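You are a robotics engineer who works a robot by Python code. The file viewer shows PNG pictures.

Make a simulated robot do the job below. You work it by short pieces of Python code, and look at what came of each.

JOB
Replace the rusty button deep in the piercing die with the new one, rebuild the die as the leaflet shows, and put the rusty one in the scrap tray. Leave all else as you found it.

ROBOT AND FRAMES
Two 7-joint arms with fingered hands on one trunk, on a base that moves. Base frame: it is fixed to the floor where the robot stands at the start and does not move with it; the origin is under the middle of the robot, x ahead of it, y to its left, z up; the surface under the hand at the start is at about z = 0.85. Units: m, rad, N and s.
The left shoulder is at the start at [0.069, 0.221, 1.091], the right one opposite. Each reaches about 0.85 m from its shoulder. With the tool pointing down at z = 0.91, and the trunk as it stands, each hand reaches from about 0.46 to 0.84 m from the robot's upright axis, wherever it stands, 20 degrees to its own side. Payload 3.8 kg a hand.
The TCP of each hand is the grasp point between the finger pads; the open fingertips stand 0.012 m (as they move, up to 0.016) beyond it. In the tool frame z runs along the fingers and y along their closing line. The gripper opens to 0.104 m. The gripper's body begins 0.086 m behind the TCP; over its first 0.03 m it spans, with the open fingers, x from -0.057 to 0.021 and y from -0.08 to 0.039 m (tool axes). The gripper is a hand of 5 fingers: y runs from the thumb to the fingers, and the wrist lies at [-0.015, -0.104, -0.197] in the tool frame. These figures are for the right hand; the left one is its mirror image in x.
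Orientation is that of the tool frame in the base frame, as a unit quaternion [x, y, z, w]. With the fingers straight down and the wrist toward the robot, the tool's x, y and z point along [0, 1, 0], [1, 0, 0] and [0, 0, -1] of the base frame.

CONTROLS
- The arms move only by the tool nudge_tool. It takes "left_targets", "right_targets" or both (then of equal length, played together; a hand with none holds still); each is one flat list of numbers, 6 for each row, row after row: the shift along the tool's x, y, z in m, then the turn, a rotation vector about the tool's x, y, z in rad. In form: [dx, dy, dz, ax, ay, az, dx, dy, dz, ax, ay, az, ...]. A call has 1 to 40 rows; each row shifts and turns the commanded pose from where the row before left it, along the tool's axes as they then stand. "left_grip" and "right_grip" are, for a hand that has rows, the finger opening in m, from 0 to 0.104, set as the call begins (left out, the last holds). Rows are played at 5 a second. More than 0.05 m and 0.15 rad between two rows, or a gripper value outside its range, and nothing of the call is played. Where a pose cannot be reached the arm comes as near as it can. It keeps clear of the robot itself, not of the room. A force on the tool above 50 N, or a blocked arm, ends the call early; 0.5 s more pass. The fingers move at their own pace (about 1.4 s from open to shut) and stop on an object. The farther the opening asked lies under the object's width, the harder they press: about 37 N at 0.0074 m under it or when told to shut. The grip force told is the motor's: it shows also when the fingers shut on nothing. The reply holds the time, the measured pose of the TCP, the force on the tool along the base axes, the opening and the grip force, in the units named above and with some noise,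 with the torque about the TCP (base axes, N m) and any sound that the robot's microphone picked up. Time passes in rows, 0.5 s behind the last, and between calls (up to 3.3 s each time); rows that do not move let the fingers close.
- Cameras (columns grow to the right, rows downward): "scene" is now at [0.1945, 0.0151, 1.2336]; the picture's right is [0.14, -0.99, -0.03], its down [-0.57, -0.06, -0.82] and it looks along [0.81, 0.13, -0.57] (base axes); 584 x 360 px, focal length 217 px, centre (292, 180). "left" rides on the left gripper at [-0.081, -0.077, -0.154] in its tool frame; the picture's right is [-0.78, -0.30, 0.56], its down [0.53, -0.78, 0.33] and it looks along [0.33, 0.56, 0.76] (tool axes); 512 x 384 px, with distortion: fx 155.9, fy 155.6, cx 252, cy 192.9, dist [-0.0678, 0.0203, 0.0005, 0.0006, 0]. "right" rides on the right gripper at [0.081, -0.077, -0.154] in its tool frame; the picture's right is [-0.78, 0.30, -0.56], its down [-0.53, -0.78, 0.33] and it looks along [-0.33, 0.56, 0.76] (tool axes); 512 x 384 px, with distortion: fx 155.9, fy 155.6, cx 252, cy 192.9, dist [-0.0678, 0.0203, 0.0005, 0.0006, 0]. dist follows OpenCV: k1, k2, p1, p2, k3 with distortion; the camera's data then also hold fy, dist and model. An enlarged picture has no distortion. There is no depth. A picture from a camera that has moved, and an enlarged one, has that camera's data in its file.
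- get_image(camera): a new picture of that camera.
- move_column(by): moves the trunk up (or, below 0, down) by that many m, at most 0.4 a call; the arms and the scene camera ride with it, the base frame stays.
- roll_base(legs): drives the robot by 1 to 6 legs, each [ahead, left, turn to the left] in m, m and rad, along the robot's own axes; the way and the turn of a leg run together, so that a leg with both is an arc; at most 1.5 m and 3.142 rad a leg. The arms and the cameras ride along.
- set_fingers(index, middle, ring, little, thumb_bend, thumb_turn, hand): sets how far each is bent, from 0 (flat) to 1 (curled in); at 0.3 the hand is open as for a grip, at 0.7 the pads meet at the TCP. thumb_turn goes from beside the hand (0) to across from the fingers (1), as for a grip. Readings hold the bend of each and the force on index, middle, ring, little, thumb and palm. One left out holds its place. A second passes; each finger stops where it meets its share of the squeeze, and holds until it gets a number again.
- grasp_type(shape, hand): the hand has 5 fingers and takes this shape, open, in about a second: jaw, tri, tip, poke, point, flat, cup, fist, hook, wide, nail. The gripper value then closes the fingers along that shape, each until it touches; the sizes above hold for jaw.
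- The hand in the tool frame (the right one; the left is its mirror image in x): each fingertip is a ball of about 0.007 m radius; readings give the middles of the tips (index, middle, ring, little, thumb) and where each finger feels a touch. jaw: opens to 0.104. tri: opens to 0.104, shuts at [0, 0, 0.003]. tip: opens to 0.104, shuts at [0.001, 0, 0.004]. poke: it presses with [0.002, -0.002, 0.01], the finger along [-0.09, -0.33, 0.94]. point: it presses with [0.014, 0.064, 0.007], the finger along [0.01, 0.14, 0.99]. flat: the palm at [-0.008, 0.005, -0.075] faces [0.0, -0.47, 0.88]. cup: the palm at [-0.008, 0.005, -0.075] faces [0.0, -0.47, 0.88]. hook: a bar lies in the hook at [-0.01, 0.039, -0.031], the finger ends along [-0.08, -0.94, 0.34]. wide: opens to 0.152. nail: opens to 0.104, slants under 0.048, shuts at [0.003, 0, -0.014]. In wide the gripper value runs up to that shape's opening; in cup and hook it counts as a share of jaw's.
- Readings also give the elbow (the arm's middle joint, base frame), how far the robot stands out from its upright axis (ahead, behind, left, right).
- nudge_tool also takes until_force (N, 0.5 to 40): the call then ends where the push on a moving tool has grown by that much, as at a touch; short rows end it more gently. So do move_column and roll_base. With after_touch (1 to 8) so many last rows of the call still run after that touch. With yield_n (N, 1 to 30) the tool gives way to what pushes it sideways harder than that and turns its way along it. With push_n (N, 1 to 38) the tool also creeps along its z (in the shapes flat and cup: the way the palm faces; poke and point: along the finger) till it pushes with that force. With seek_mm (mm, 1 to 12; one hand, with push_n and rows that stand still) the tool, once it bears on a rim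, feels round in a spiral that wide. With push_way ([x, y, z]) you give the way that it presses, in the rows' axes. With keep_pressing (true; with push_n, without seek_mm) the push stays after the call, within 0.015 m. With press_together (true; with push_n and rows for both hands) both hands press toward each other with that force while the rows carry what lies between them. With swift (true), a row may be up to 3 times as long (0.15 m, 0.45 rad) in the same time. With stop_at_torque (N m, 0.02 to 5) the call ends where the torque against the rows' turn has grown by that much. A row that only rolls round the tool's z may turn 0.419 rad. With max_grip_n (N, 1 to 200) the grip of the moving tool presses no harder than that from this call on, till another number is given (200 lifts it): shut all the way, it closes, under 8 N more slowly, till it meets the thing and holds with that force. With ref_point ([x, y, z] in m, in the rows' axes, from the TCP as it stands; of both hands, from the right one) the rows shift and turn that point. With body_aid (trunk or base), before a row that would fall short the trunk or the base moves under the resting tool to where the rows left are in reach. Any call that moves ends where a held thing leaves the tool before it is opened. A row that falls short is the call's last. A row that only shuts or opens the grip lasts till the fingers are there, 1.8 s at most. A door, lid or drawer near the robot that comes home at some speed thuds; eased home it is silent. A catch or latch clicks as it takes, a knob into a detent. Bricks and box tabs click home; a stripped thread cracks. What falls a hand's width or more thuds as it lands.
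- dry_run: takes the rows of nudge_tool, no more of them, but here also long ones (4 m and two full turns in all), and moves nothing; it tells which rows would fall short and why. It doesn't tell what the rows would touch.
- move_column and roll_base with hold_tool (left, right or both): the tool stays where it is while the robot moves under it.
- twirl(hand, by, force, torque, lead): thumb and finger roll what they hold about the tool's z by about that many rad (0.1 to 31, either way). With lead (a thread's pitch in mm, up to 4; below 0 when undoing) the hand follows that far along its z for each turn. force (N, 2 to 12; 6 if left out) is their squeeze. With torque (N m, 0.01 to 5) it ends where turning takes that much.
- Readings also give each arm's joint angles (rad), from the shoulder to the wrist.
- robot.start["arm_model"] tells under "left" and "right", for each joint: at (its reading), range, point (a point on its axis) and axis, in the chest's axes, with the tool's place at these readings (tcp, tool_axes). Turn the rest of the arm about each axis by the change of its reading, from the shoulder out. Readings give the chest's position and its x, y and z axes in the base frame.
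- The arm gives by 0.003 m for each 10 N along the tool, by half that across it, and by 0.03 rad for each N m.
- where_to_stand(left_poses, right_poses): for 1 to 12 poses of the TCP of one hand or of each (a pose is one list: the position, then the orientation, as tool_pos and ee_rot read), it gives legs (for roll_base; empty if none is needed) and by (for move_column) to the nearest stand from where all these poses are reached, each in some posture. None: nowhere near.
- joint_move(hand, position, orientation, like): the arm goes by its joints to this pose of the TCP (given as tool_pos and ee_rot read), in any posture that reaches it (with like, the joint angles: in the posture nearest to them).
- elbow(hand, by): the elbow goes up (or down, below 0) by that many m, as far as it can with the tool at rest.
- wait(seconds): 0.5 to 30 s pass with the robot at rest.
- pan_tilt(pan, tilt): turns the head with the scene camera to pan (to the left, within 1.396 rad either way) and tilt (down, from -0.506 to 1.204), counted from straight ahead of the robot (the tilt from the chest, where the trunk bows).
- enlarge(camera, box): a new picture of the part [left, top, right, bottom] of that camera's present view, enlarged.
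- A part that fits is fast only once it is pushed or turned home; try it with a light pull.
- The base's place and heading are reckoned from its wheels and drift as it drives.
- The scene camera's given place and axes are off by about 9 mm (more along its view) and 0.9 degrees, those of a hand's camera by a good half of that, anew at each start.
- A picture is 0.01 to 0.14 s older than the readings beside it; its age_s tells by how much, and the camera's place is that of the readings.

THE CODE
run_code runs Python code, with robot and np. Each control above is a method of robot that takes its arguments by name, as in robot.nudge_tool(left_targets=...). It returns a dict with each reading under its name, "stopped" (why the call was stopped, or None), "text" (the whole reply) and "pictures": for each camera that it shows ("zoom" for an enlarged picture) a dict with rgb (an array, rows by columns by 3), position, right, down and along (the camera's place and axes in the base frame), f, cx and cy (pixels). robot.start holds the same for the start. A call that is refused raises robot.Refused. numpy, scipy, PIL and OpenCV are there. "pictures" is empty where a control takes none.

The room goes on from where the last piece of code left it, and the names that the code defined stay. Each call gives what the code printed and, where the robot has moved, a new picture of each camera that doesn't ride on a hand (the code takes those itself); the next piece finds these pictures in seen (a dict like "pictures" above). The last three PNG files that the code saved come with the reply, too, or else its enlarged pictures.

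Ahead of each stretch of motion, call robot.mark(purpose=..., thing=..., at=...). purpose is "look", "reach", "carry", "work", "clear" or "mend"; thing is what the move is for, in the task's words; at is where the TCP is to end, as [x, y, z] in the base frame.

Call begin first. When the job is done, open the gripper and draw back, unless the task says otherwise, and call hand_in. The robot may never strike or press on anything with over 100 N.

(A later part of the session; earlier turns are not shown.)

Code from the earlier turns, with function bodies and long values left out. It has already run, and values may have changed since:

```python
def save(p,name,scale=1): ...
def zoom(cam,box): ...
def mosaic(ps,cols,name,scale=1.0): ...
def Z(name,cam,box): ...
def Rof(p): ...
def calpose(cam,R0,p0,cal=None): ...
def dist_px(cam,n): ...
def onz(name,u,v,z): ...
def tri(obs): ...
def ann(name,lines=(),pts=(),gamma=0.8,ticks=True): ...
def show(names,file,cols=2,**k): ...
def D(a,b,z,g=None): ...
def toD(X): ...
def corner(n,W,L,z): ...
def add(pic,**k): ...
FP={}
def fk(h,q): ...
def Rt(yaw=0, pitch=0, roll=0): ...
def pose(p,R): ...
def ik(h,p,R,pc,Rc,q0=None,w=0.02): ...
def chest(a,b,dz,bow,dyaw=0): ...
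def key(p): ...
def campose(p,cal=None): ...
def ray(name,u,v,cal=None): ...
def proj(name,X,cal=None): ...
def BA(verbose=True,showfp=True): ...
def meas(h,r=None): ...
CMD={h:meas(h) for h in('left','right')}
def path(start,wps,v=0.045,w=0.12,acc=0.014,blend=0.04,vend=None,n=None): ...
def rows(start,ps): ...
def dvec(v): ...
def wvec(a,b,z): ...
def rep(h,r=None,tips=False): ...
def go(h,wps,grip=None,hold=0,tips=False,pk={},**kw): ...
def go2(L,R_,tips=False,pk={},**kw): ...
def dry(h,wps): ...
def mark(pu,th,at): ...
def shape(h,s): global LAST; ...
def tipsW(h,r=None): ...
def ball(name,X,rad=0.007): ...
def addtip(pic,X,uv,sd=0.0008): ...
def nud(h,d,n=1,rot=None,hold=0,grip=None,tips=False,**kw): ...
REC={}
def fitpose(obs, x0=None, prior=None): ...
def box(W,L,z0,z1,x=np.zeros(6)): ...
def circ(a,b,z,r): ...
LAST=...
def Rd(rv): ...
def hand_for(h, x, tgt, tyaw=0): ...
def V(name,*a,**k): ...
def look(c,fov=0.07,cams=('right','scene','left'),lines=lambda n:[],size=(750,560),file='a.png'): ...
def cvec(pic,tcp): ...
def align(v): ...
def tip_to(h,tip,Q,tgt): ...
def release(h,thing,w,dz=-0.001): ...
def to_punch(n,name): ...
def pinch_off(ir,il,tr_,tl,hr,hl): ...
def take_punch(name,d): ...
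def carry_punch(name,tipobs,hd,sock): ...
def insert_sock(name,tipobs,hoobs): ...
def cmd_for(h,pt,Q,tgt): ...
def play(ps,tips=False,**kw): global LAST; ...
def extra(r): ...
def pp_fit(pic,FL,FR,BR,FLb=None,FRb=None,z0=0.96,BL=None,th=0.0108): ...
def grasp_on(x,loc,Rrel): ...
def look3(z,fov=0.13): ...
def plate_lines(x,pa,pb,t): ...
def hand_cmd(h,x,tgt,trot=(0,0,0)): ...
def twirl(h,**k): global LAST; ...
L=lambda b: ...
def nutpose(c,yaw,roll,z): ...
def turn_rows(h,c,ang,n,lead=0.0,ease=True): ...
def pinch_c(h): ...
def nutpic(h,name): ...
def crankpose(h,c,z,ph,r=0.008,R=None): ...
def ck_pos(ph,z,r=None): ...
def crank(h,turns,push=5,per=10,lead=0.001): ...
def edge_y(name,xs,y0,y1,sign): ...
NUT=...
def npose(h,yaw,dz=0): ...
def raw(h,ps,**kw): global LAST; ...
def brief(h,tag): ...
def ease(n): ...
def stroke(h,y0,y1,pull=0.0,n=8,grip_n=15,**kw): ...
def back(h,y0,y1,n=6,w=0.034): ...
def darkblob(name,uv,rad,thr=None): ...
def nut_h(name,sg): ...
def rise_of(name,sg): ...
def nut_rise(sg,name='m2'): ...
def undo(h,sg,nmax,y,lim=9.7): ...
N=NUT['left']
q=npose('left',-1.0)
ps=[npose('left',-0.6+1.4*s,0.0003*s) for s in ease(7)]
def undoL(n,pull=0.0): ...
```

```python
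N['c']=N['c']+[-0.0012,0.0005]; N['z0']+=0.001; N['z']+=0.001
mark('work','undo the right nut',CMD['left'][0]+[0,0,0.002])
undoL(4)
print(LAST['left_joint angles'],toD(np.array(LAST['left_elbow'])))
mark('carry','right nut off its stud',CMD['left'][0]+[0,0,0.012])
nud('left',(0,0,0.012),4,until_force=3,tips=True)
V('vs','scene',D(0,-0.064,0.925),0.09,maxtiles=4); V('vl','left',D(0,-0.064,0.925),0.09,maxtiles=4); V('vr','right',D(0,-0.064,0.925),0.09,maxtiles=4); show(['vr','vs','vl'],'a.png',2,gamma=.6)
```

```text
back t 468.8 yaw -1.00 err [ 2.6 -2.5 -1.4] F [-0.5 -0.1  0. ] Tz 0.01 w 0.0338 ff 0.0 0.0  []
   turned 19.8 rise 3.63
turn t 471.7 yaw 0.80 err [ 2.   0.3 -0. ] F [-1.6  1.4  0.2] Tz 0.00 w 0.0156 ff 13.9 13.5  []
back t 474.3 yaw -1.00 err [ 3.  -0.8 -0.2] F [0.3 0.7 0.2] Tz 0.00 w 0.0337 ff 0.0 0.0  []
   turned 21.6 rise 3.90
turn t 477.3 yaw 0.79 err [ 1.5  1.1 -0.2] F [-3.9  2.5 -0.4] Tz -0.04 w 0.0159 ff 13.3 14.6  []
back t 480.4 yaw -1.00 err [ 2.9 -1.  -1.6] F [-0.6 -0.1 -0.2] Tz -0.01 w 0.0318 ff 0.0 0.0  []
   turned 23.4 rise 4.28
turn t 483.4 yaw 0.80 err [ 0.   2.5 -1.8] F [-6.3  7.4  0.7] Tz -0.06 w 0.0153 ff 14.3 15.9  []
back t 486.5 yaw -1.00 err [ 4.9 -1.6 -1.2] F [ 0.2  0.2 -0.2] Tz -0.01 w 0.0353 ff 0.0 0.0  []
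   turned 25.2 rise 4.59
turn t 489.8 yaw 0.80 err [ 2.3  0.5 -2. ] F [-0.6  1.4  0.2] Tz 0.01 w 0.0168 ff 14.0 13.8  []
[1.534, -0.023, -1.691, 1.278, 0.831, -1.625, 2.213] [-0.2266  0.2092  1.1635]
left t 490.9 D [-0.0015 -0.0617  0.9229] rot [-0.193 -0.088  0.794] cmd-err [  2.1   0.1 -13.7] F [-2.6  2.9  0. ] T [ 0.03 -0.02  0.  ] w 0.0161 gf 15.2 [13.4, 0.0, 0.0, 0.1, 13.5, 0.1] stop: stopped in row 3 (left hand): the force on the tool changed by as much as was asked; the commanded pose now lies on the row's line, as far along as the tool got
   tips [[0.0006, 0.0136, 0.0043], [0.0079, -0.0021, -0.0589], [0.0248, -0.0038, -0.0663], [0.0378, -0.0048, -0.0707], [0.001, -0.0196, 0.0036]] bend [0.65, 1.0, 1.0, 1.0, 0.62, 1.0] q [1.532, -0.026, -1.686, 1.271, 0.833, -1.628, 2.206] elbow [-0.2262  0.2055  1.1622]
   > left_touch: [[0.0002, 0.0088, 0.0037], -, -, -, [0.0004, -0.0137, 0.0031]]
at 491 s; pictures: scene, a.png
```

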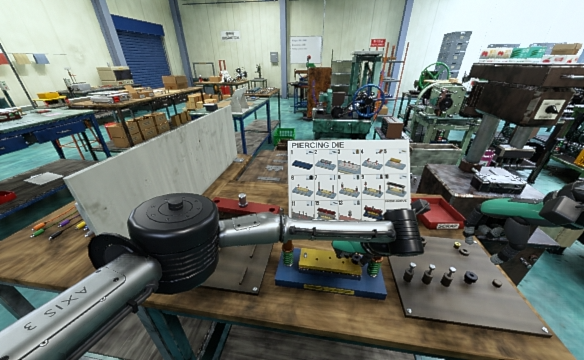

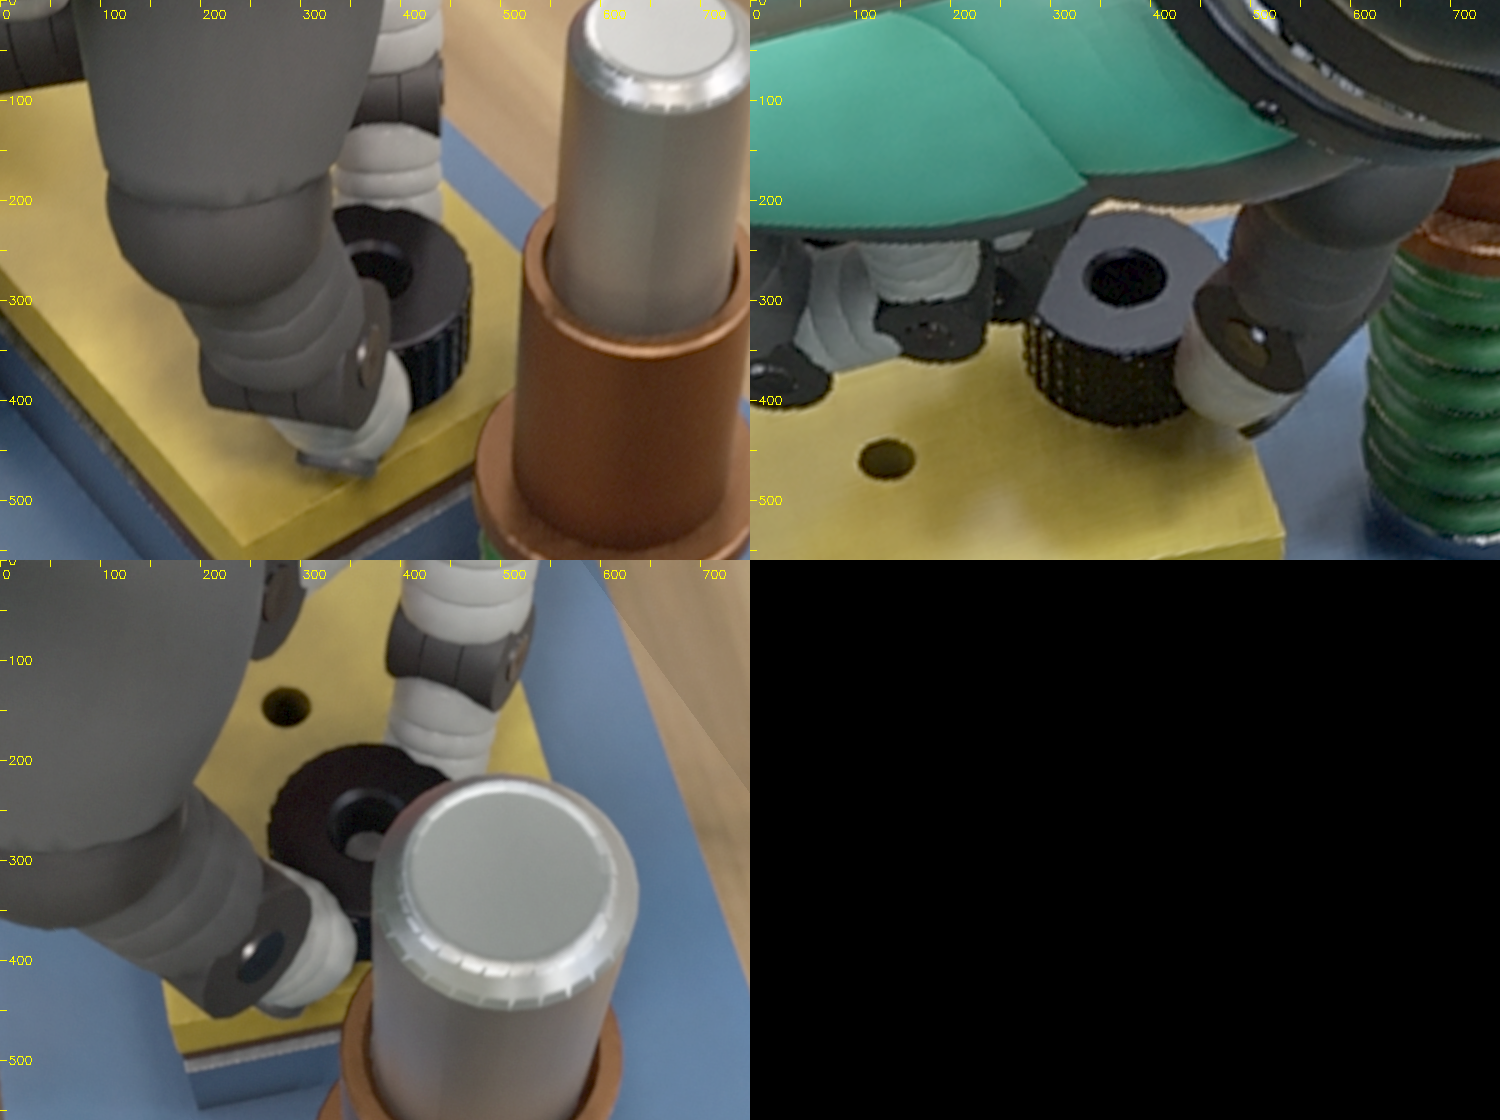

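```python
q=npose('left',0.8); CMD['left']=(np.r_[q[0][:2],meas('left')[0][2]+0.001],q[1])
N['c']=np.array([-0.0028,-0.0632])
def back(h,y0,y1,n=6,w=0.034):
    p,R=CMD[h]; d=p-npose(h,y0)[0]
    ps=[(p,R)]+[(npose(h,y0+(y1-y0)*s)[0]+d*max(0,1-2*s),npose(h,y0+(y1-y0)*s)[1]) for s in ease(n)]
    r=raw(h,ps,**{h+'_grip':w},swift=True); brief(h,'back')
    if not r['stopped']: CMD[h]=(CMD[h][0]+0.5*(meas(h)[0]-CMD[h][0]),CMD[h][1])
    return r
def stroke(h,y0,y1,pull=0.0,n=8,grip_n=15,**kw):
    N=NUT[h]; dz=N['pitch']*(y1-y0)/(2*np.pi); d=CMD[h][0]-npose(h,y0)[0]
    ps=[CMD[h]]+[(lambda q:(q[0]+d*(1-s),q[1]))(npose(h,y0+(y1-y0)*s,dz*s+pull*max(0,(s-0.6)/0.4))) for s in ease(n)]
    r=raw(h,ps,**{h+'_grip':0.0},max_grip_n=grip_n,swift=True,**kw); brief(h,'turn')
    N['z']+=dz; N['turned']+=y1-y0
    return r
mark('work','undo the right nut',CMD['left'][0]+[0,0,0.002])
N['z']=N['z0']+0.002
for k in range(3):
    back('left',0.8,-1.0,n=5,w=0.034); r0=nut_rise(-1); print('  rise',r0)
    stroke('left',-1.0,0.8,pull=0.003,n=7); r1=nut_rise(-1); print('  rise after',r1)
    if LAST['left_force'][2]>-1.5: break
V('vl','left',D(0,-0.064,0.925),0.09,maxtiles=4); V('vr','right',D(0,-0.064,0.925),0.09,maxtiles=4)
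mosaic([ann('m2',lines=L(-.064)+[circ(0,-.064,.907,.012)],gamma=.5),ann('vl',gamma=.6),ann('vr',gamma=.6)],2,'a.png')
```

```text
back t 493.6 yaw -1.00 err [ 2.3 -0.7  0.3] F [0.7 0.3 0. ] Tz 0.01 w 0.0358 ff 0.0 0.0  []
  rise 4.936534211279882
turn t 496.7 yaw 0.80 err [1.7 0.  1. ] F [-1.   3.  -1.4] Tz -0.01 w 0.0151 ff 14.4 13.7  []
  rise after 15.251574053187198
at 497 s; pictures: scene, a.png
```

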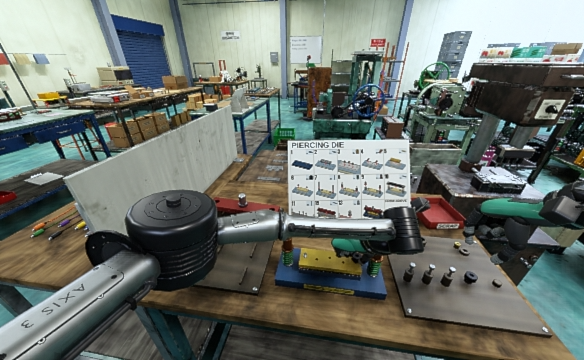

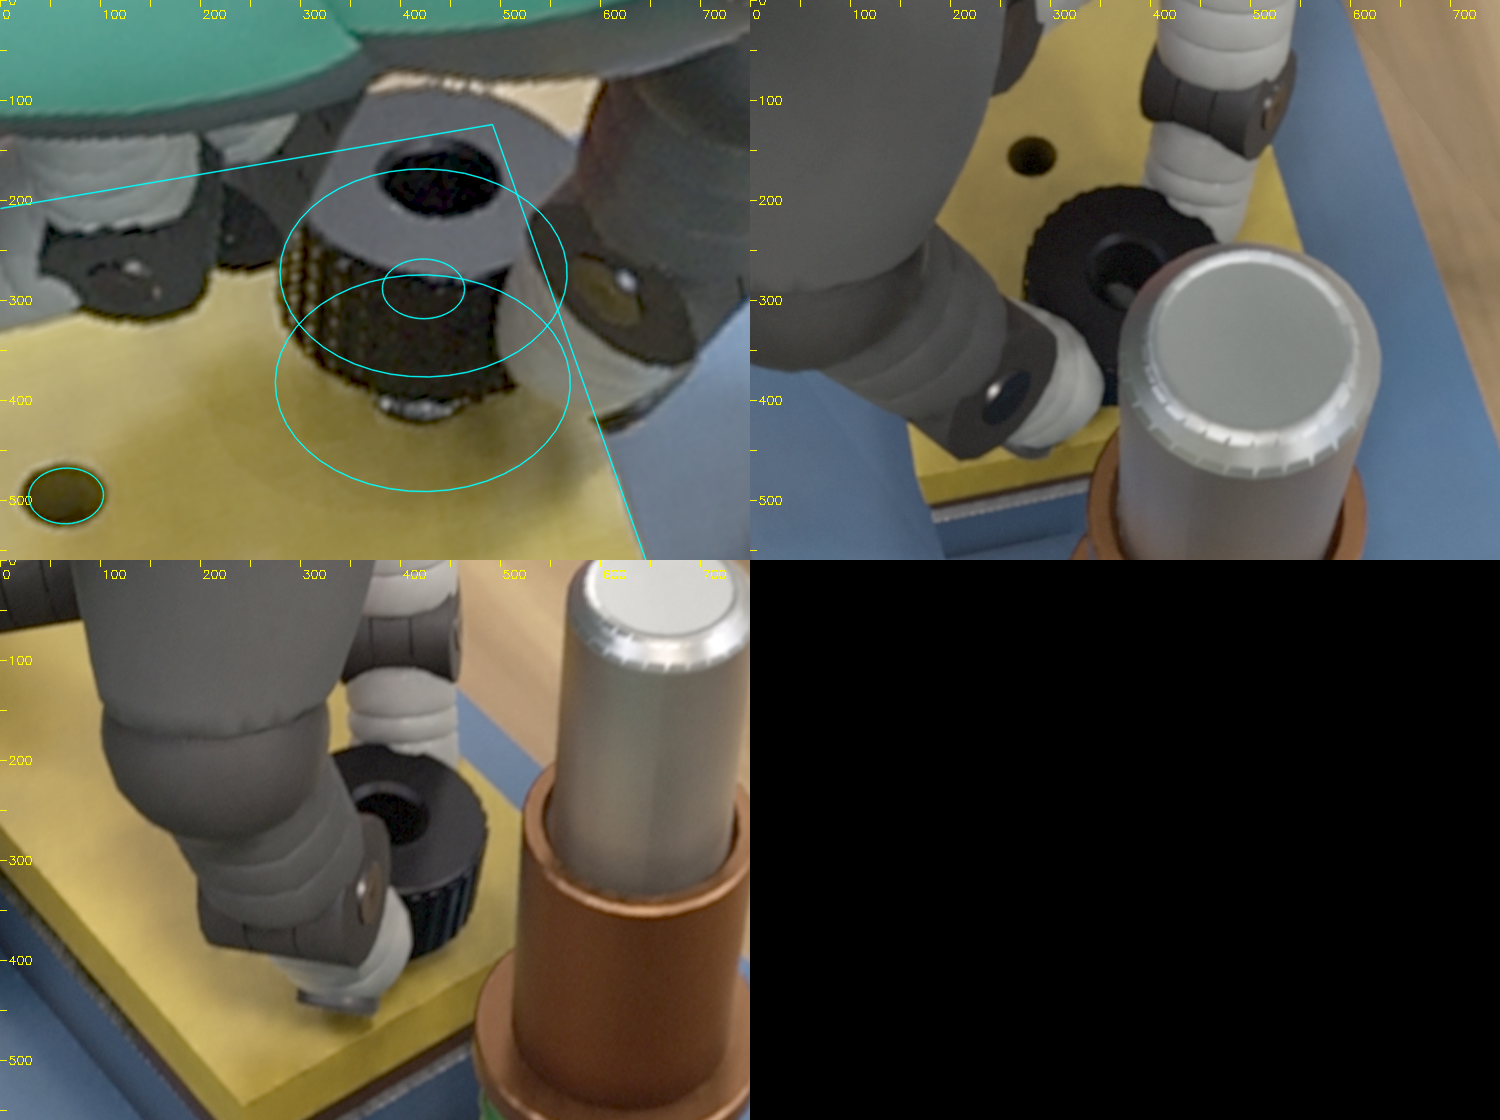

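```python
REC['nutR_off']=meas('left'); print(NUT['left']['turned'])
p,R=CMD['left']; Rq=Rt(-0.35,0,-0.2)
mark('carry','right nut off its stud',p+[0,0,0.012])
go('left',[(p+wvec(0,0.001,0.004),R),(p+wvec(0,0.001,0.013),R)],pk=dict(v=0.005,acc=0.004),until_force=4,tips=True)
look(D(0,-0.064,0.935),0.08)
```

```text
28.800000000000008
left t 497.8 D [-0.0008 -0.0629  0.9403] rot [-0.194 -0.08   0.797] cmd-err [ 2.2 -2.3  0.7] F [ 0.  -0.8 -0.4] T [ 0.02 -0.   -0.04] w 0.0157 gf 15.0 [13.9, 0.1, 0.0, 0.0, 13.9, 0.0] stop: None
   tips [[-0.0036, 0.0118, 0.0036], [0.0088, -0.0021, -0.0591], [0.0252, -0.0045, -0.0651], [0.0373, -0.0048, -0.0695], [-0.0032, -0.0189, 0.0012]] bend [0.65, 1.0, 1.0, 1.0, 0.6, 1.0] q [1.564, -0.017, -1.669, 1.29, 0.864, -1.649, 2.199] elbow [-0.2247  0.2117  1.1732]
   > left_touch: [[-0.0037, 0.008, 0.0039], -, -, -, [-0.0029, -0.0147, 0.0026]]
at 498 s; pictures: scene, a.png
```

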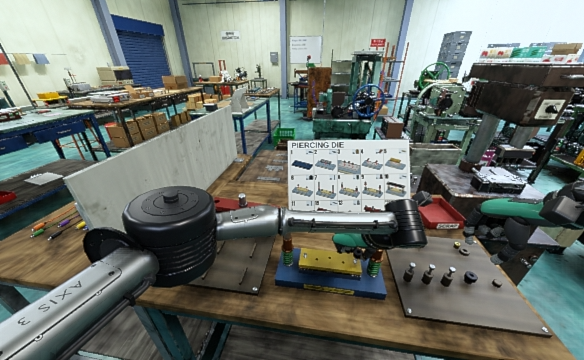

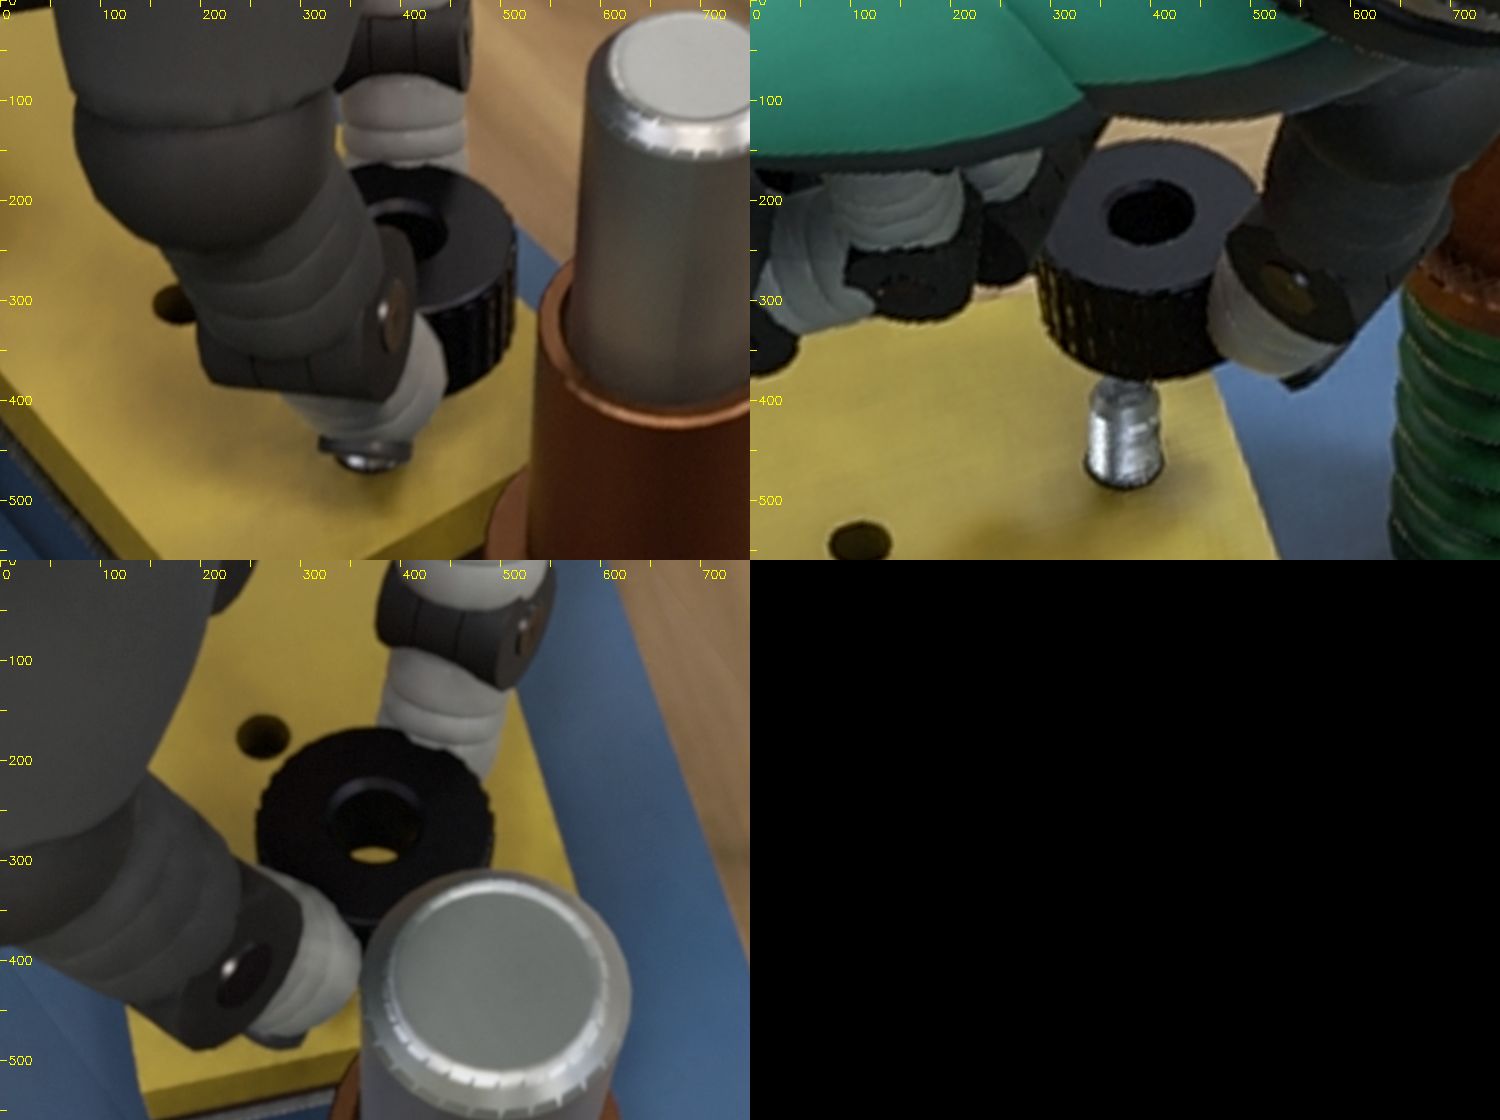

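```python
nn,e=tri([('vr',398,228),('vl',374,257),('vs',401,208)]); print(toD(nn),e)
p,R=meas('left'); nin=(nn-p)@R; print(nin); REC['nutR_inhand']=nin
pq=D(0.117,0.248,0.8835+0.013+0.016)-Rq@nin
wL=[(D(0,-0.05,0.99),Rt(0.6,0,-0.2)),(D(0.01,0.02,1.04),Rt(0.25,0,-0.2)),(D(0.08,0.2,1.03),Rq),(pq+[0,0,0.05],Rq),(pq,Rq)]
dry('left',wL)
mark('carry','right nut to the parked punch plate',pq)
go('left',wL,pk=dict(v=0.04,acc=0.008,vend=0.007),grip=0.0,max_grip_n=8,tips=True)
look(D(0.117,0.248,0.9),0.08,cams=('scene','left'))
```

```text
[-0.0001 -0.067   0.9454] [0.0007 0.0006 0.0002]
[-0.0042 -0.0024 -0.0043]
every row is in reach
left fingertips at the last pose, as now bent (base frame): [[0.884, 0.294, 0.906], [0.887, 0.322, 0.965], [0.895, 0.337, 0.968], [0.903, 0.347, 0.97], [0.86, 0.313, 0.908]]
left t 503.1 D [0.1202 0.2501 0.9086] rot [-0.195  0.026 -0.347] cmd-err [-0.2 -0.1  1.2] F [ 0.   0.6 -0.3] T [-0.02 -0.02  0.03] w 0.0175 gf 7.9 [7.6, 0.0, 0.1, 0.0, 7.6, 0.1] stop: None
   tips [[-0.0011, 0.0129, 0.004], [0.0088, -0.0021, -0.0591], [0.0252, -0.0045, -0.0651], [0.0373, -0.0048, -0.0695], [0.0007, -0.0185, 0.0026]] bend [0.65, 1.0, 1.0, 1.0, 0.62, 1.0] q [1.388, 0.693, -1.403, 1.014, 1.642, -0.813, -0.08] elbow [-0.2784  0.4061  1.1438]
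   > left_touch: [[0.0001, 0.008, 0.0041], -, -, -, [0.0015, -0.0135, 0.0029]]
at 503 s; pictures: scene, a.png
```

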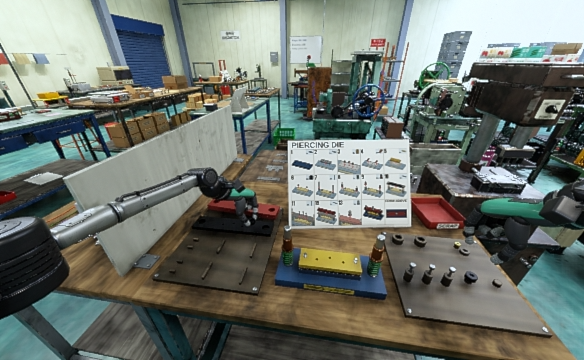

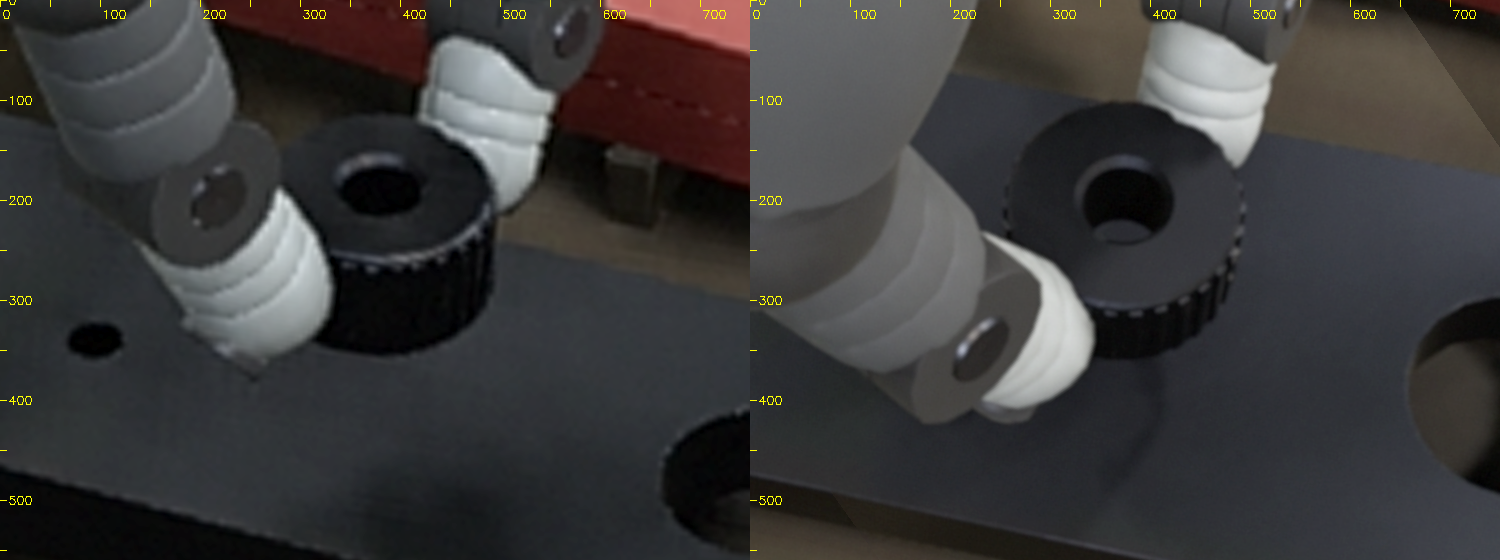

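```python
mark('carry','right nut onto the parked punch plate',CMD['left'][0]+[0,0,-0.014])
nud('left',(0,0,-0.02),5,until_force=2,tips=True)
REC['nutR_place']=meas('left')
release('left','right nut',0.036,dz=0)
look(D(0.117,0.248,0.89),0.08,cams=('scene','left'))
V('s1','scene',D(0,0,0.895),0.2,(1500,620),maxtiles=5); V('s2','right',D(0,-0.04,0.895),0.12,maxtiles=4); V('s3_','left',D(0,0.06,0.895),0.12,maxtiles=4)
mosaic([ann('s1',gamma=.6),np.hstack([ann('s2',gamma=.6),ann('s3_',gamma=.6)])],1,'b.png')
```

```text
left t 504.7 D [0.1214 0.2501 0.8969] rot [-0.195  0.031 -0.349] cmd-err [ 1.  -0.1  9.1] F [-0.7  0.2  1.3] T [ 0.04  0.02 -0.03] w 0.0168 gf 8.0 [7.0, 0.0, 0.0, 0.0, 8.5, 0.0] stop: stopped in row 5 (left hand): the force on the tool changed by as much as was asked; the commanded pose now lies on the row's line, as far along as the tool got
   tips [[-0.0011, 0.0129, 0.004], [0.0088, -0.0021, -0.0591], [0.0252, -0.0045, -0.0651], [0.0373, -0.0048, -0.0695], [-0.0004, -0.0204, 0.0034]] bend [0.65, 1.0, 1.0, 1.0, 0.62, 1.0] q [1.384, 0.677, -1.433, 0.983, 1.676, -0.787, -0.106] elbow [-0.2767  0.4014  1.1384]
   > left_touch: [[-0.0009, 0.0081, 0.0035], -, -, -, [0.0007, -0.0149, 0.004]]
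left t 506.5 D [0.1202 0.2509 0.8973] rot [-0.194  0.028 -0.347] cmd-err [-1.2  0.8  0.4] F [-0.2 -0.6  1.5] T [0.03 0.04 0.01] w 0.0407 gf 0.1 [0.1, 0.0, 0.0, 0.0, 1.2, 0.0] stop: None
   > left_mean force: [0.28, -0.1, 1.04]
   > left_touch: [-, -, -, -, [0.0062, -0.033, 0.0107]]
   > right_mean force: [0.03, -0.01, -0.11]
Traceback (most recent call last):
  File "code148", line 6, in <module>
    V('s1','scene',D(0,0,0.895),0.2,(1500,620),maxtiles=5); V('s2','right',D(0,-0.04,0.895),0.12,maxtiles=4); V('s3_','left',D(0,0.06,0.895),0.12,maxtiles=4)
    ~^^^^^^^^^^^^^^^^^^^^^^^^^^^^^^^^^^^^^^^^^^^^^^^^^^^^^
  File "code40", line 12, in V
    assert not any(o[0]==name for o in OBS+TIPOBS), 'name in use'
           ^^^^^^^^^^^^^^^^^^^^^^^^^^^^^^^^^^^^^^^
AssertionError: name in use
at 506 s; pictures: scene, a.png
```

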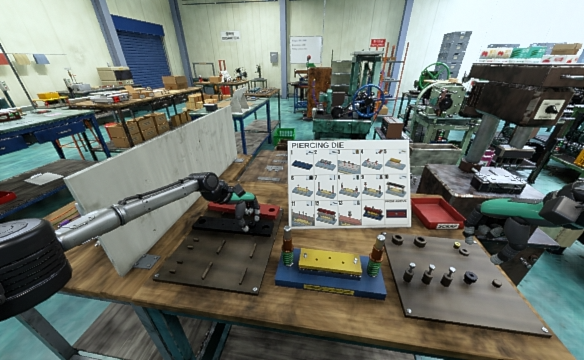

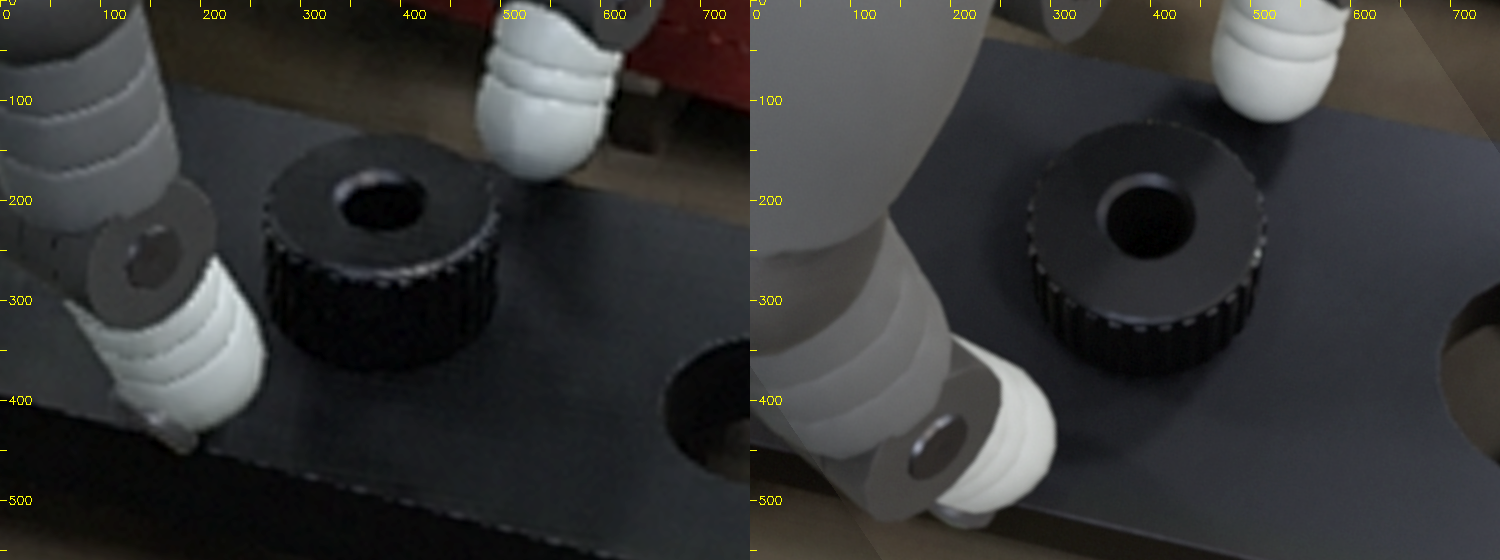

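```python
FP['nutR_park']=onz('vs',380,198,0.8835+0.013); print(toD(FP['nutR_park']),toD(onz('vl',397,213,0.8965)))
V('w','scene',D(0,0,0.895),0.2,(1500,620),maxtiles=5); V('vr','right',D(0,-0.05,0.895),0.09,maxtiles=4); V('vl','left',D(0,0.05,0.895),0.1,maxtiles=4)
mosaic([ann('w',gamma=.6),np.hstack([ann('vr',gamma=.6),ann('vl',gamma=.6)])],1,'b.png')
```

```text
[0.1226 0.2497 0.8965] [0.122  0.2469 0.8965]
at 506 s; pictures: b.png
```

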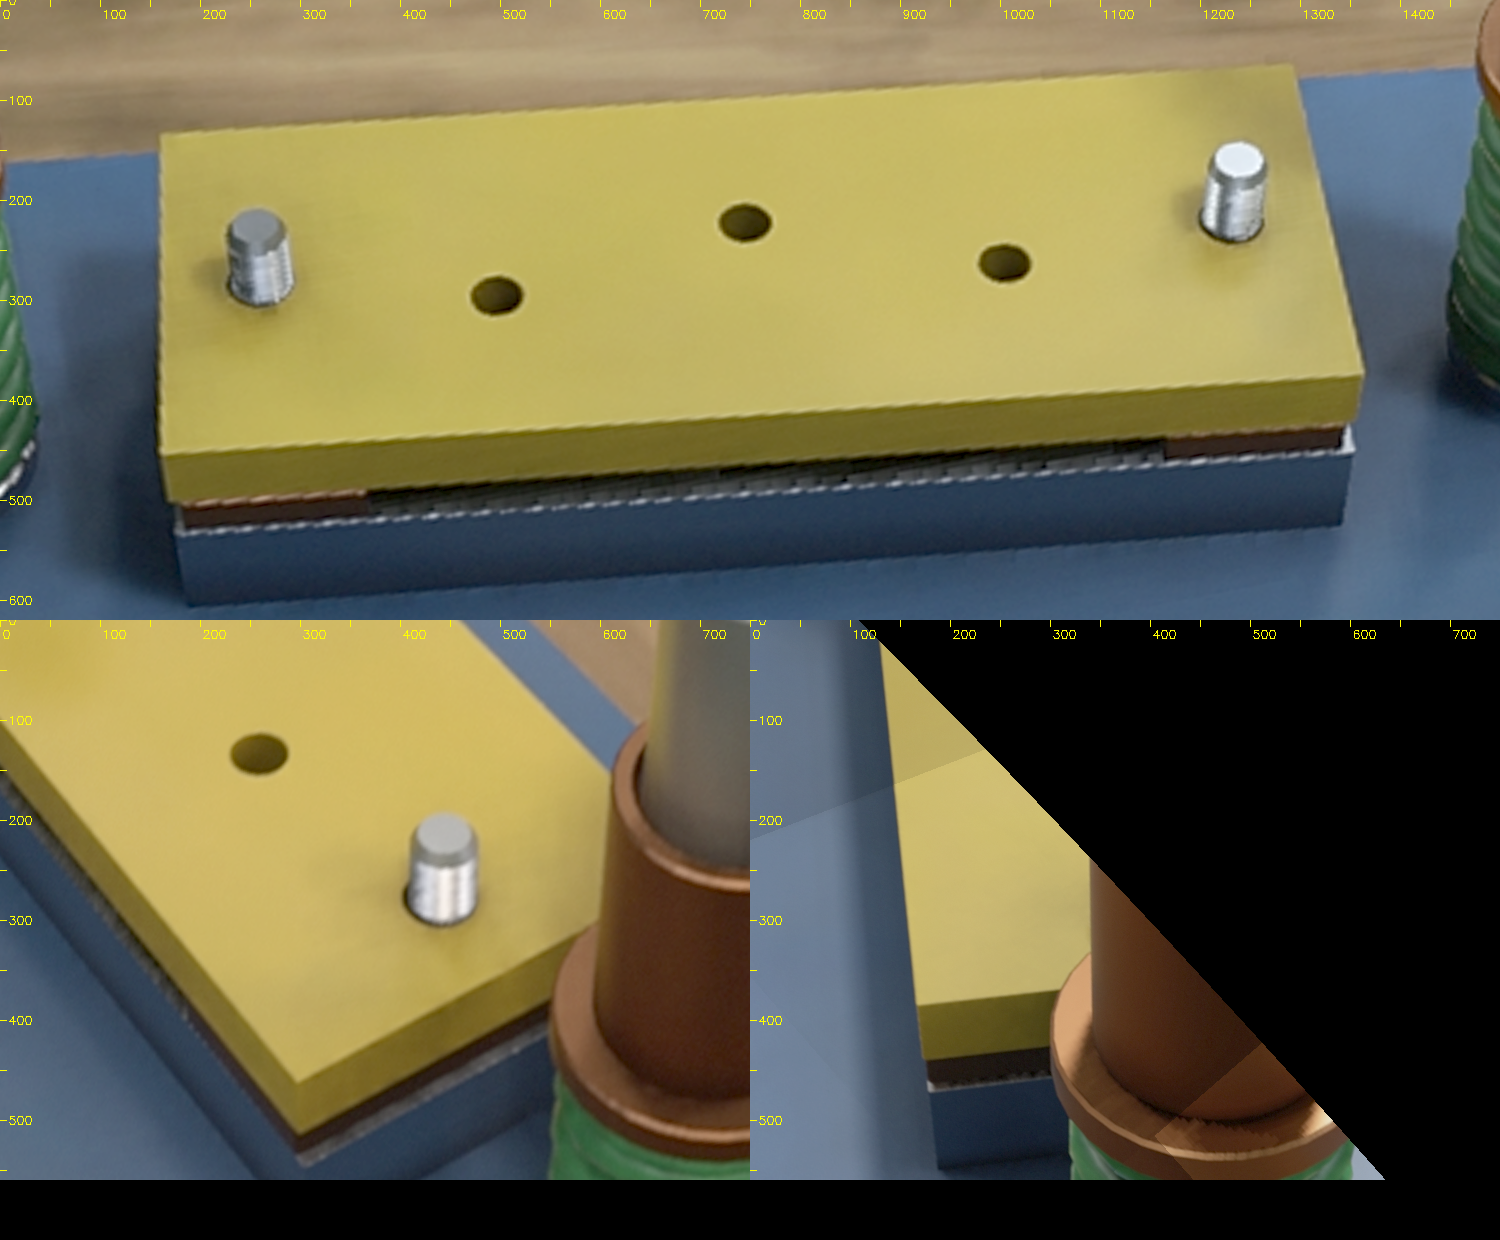

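```python
p,R=CMD['left']; hv=D(0.002,0.0,0.965)
wL=[(p+[0,0,0.05],R),(D(0.07,0.19,1.035),Rt(-0.25,0,-0.1)),(D(0.005,0.02,1.035),Rt(-0.03)),(hv,Rt())]
mark('reach','stripper',D(0.002,0,0.905))
go('left',wL,pk=dict(v=0.04,acc=0.01))
shape('left','tri')
go('left',[(D(0.002,0,0.925),Rt())],grip=0.068,pk=dict(v=0.012,acc=0.006),tips=True)
look(D(0,0,0.915),0.12)
```

```text
left t 509.8 D [ 0.0009 -0.0003  0.9652] rot [ 0.002 -0.001  0.003] cmd-err [-1.1 -0.3  0.2] F [-0.  -0.6  0.7] T [-0.01 -0.   -0.01] w 0.0375 gf 0.1 [0.0, 0.1, 0.0, 0.0, 0.0, 0.0] stop: None
left t 510.7 D [ 0.0011 -0.0001  0.9655] rot [ 0.002 -0.004  0.002] cmd-err [-0.6 -0.   0.4] F [-0.9  0.3  1.6] T [ 0.01  0.   -0.02] w 0.0942 gf 0.2 [0.0, 0.0, 0.0, 0.0, 0.0, 0.0] stop: None
   tips [[-0.0066, 0.0583, 0.0031], [0.0095, 0.055, 0.0042], [0.0255, -0.0073, -0.0561], [0.0361, -0.0084, -0.0616], [0.0002, -0.0584, 0.0018]] bend [0.31, 0.33, 0.95, 0.96, 0.35, 0.98] q [1.665, 0.354, -1.684, 1.62, 0.93, -1.299, 1.391] elbow [-0.2318  0.319   1.1985]
left t 512.3 D [ 0.0014 -0.0002  0.9255] rot [ 0.002 -0.004  0.002] cmd-err [-0.6 -0.2  0.5] F [ 0.2 -1.   0.4] T [-0.01  0.01 -0.01] w 0.067 gf 0.2 [0.0, 0.1, 0.0, 0.0, 0.1, 0.0] stop: None
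   tips [[-0.0082, 0.0407, 0.004], [0.0092, 0.0405, 0.0041], [0.0255, -0.0073, -0.0561], [0.0361, -0.0084, -0.0616], [0.0, -0.0419, 0.003]] bend [0.44, 0.44, 0.95, 0.96, 0.45, 0.99] q [1.597, 0.339, -1.716, 1.588, 0.859, -1.253, 1.419] elbow [-0.2316  0.3126  1.1783]
at 512 s; pictures: scene, a.png
```

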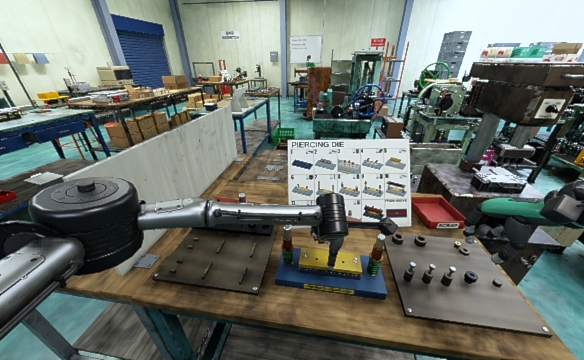

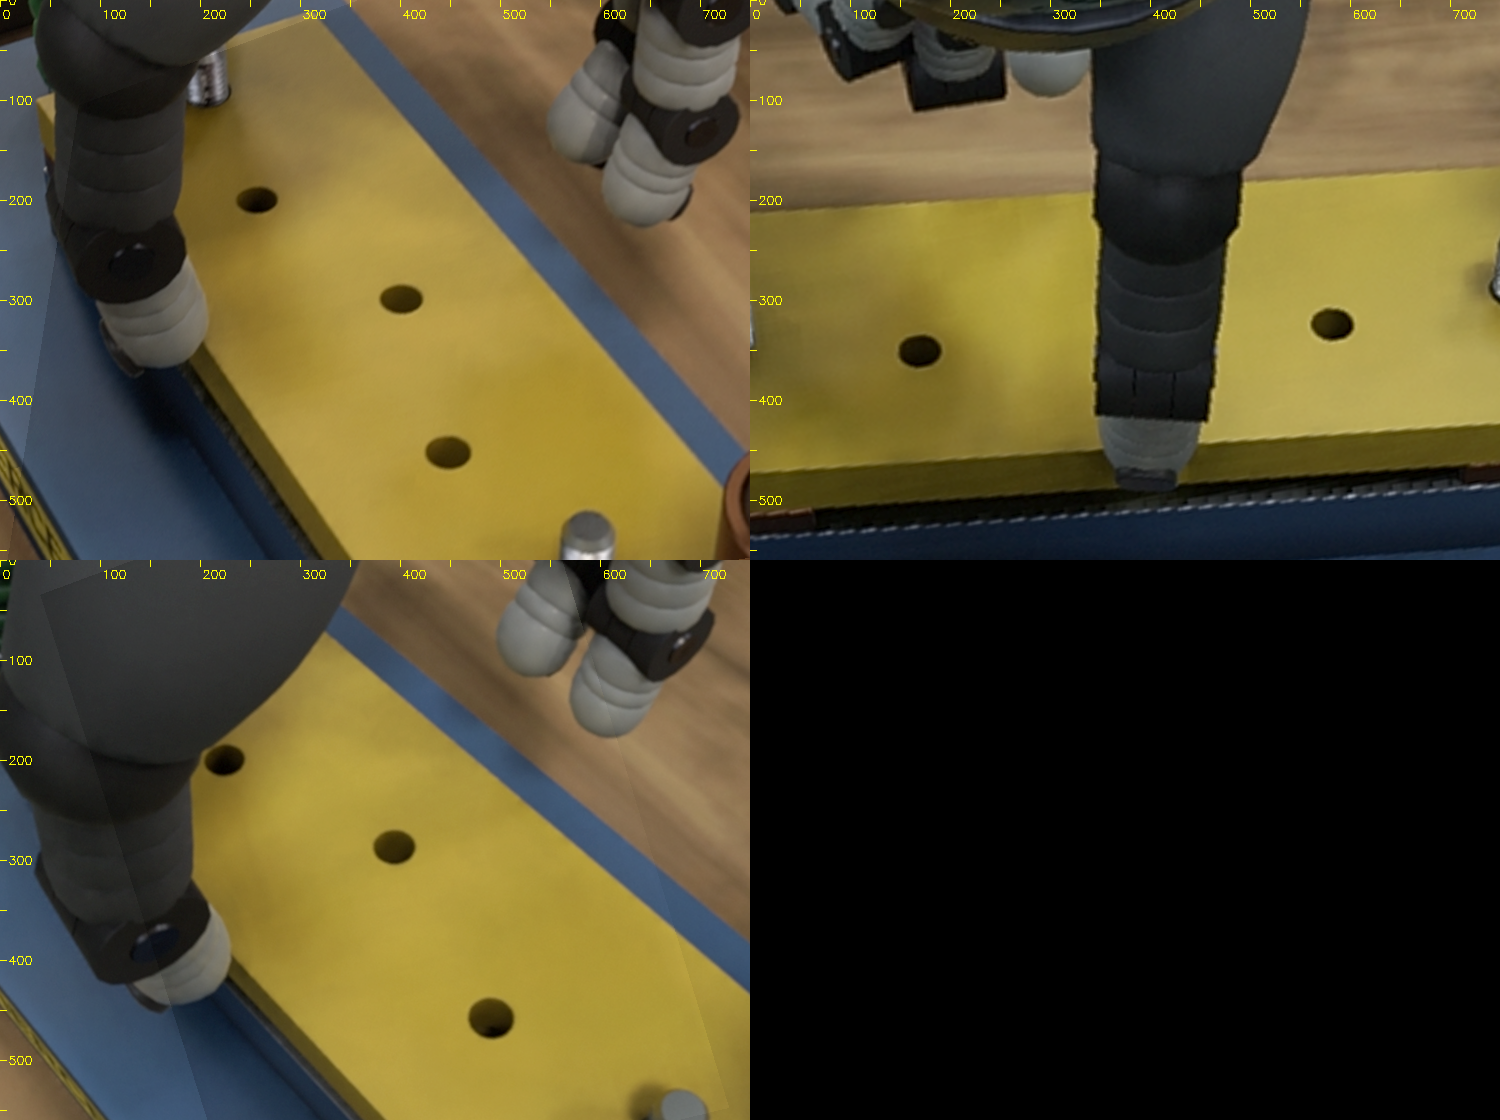

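```python
tt,e=tri([('vr',160,322),('vl',183,398),('vs',398,437)]); print('thumb',toD(tt),e)
ti,e=tri([('vr',643,186),('vl',611,137)]); print('index',toD(ti),e)
tm,e=tri([('vr',585,127),('vl',536,79),('vs',299,57)]); print('middle',toD(tm),e)
for n,o in dict(M=[('vr',401,299),('vl',394,287)],R=[('vr',448,452),('vl',491,458),('vs',582,324)],L=[('vr',257,199),('vl',224,200),('vs',170,351)]).items(): X,e=tri(o); print(n,toD(X),e)
```

```text
thumb [-0.0375  0.0001  0.9215] [0.0009 0.0004 0.0008]
index [ 0.0446 -0.0085  0.923 ] [0.0001 0.0001]
middle [0.0444 0.0087 0.9229] [0.0001 0.0002 0.0003]
M [0.0047 0.0003 0.9083] [0.0002 0.0002]
R [-0.0053 -0.0327  0.9078] [0.0005 0.0001 0.0005]
L [-0.0052  0.0336  0.9079] [0.0006 0.0001 0.0006]
at 512 s; pictures: none, as the robot has not moved
```

```python
mark('reach','stripper',CMD['left'][0]+[0,0,-0.0205])
nud('left',(0,0.0003,-0.0205),4,until_force=3)
nud('left',(0,0,0),1,hold=3,grip=0.0,max_grip_n=24,tips=True)
REC['st_grasp']=meas('left')
def lookp(z,fov=0.12):
    V('w','scene',D(0,0,z),0.22,(1500,560),maxtiles=5); V('vr','right',D(0,0,z),fov); V('vl','left',D(0,0,z),fov); mosaic([ann('w',gamma=.7),np.hstack([ann('vr',gamma=.6),ann('vl',gamma=.6)])],1,'a.png')
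lookp(0.905)
```

```text
left t 513.6 D [0.002  0.0011 0.9055] rot [ 0.002 -0.004  0.002] cmd-err [0.2 0.9 0.8] F [-0.1  0.4  0.3] T [ 0.    0.   -0.03] w 0.0669 gf 0.0 [0.0, 0.1, 0.1, 0.1, 0.0, 0.0] stop: None
left t 515.8 D [0.0007 0.0012 0.9051] rot [ 0.002 -0.004  0.002] cmd-err [-1.1  0.7  0.1] F [-0.1  0.5 -0.2] T [0.06 0.02 0.  ] w 0.0447 gf 23.5 [12.0, 11.9, 0.1, 0.1, 24.2, 0.1] stop: None
   tips [[-0.0079, 0.0288, 0.003], [0.0094, 0.0286, 0.0039], [0.0253, -0.0065, -0.0641], [0.0364, -0.0067, -0.0687], [0.0002, -0.036, 0.0026]] bend [0.53, 0.53, 1.0, 1.0, 0.55, 1.0] q [1.573, 0.332, -1.749, 1.574, 0.829, -1.22, 1.445] elbow [-0.2304  0.3111  1.1675]
   > left_mean force: [-0.31, 0.16, -0.09]
   > left_touch: [[-0.0071, 0.0253, 0.0037], [0.0083, 0.0247, 0.0032], -, -, [0.0, -0.0318, 0.0026]]
   > right_mean force: [0.06, 0.17, 0.09]
at 516 s; pictures: scene, a.png
```

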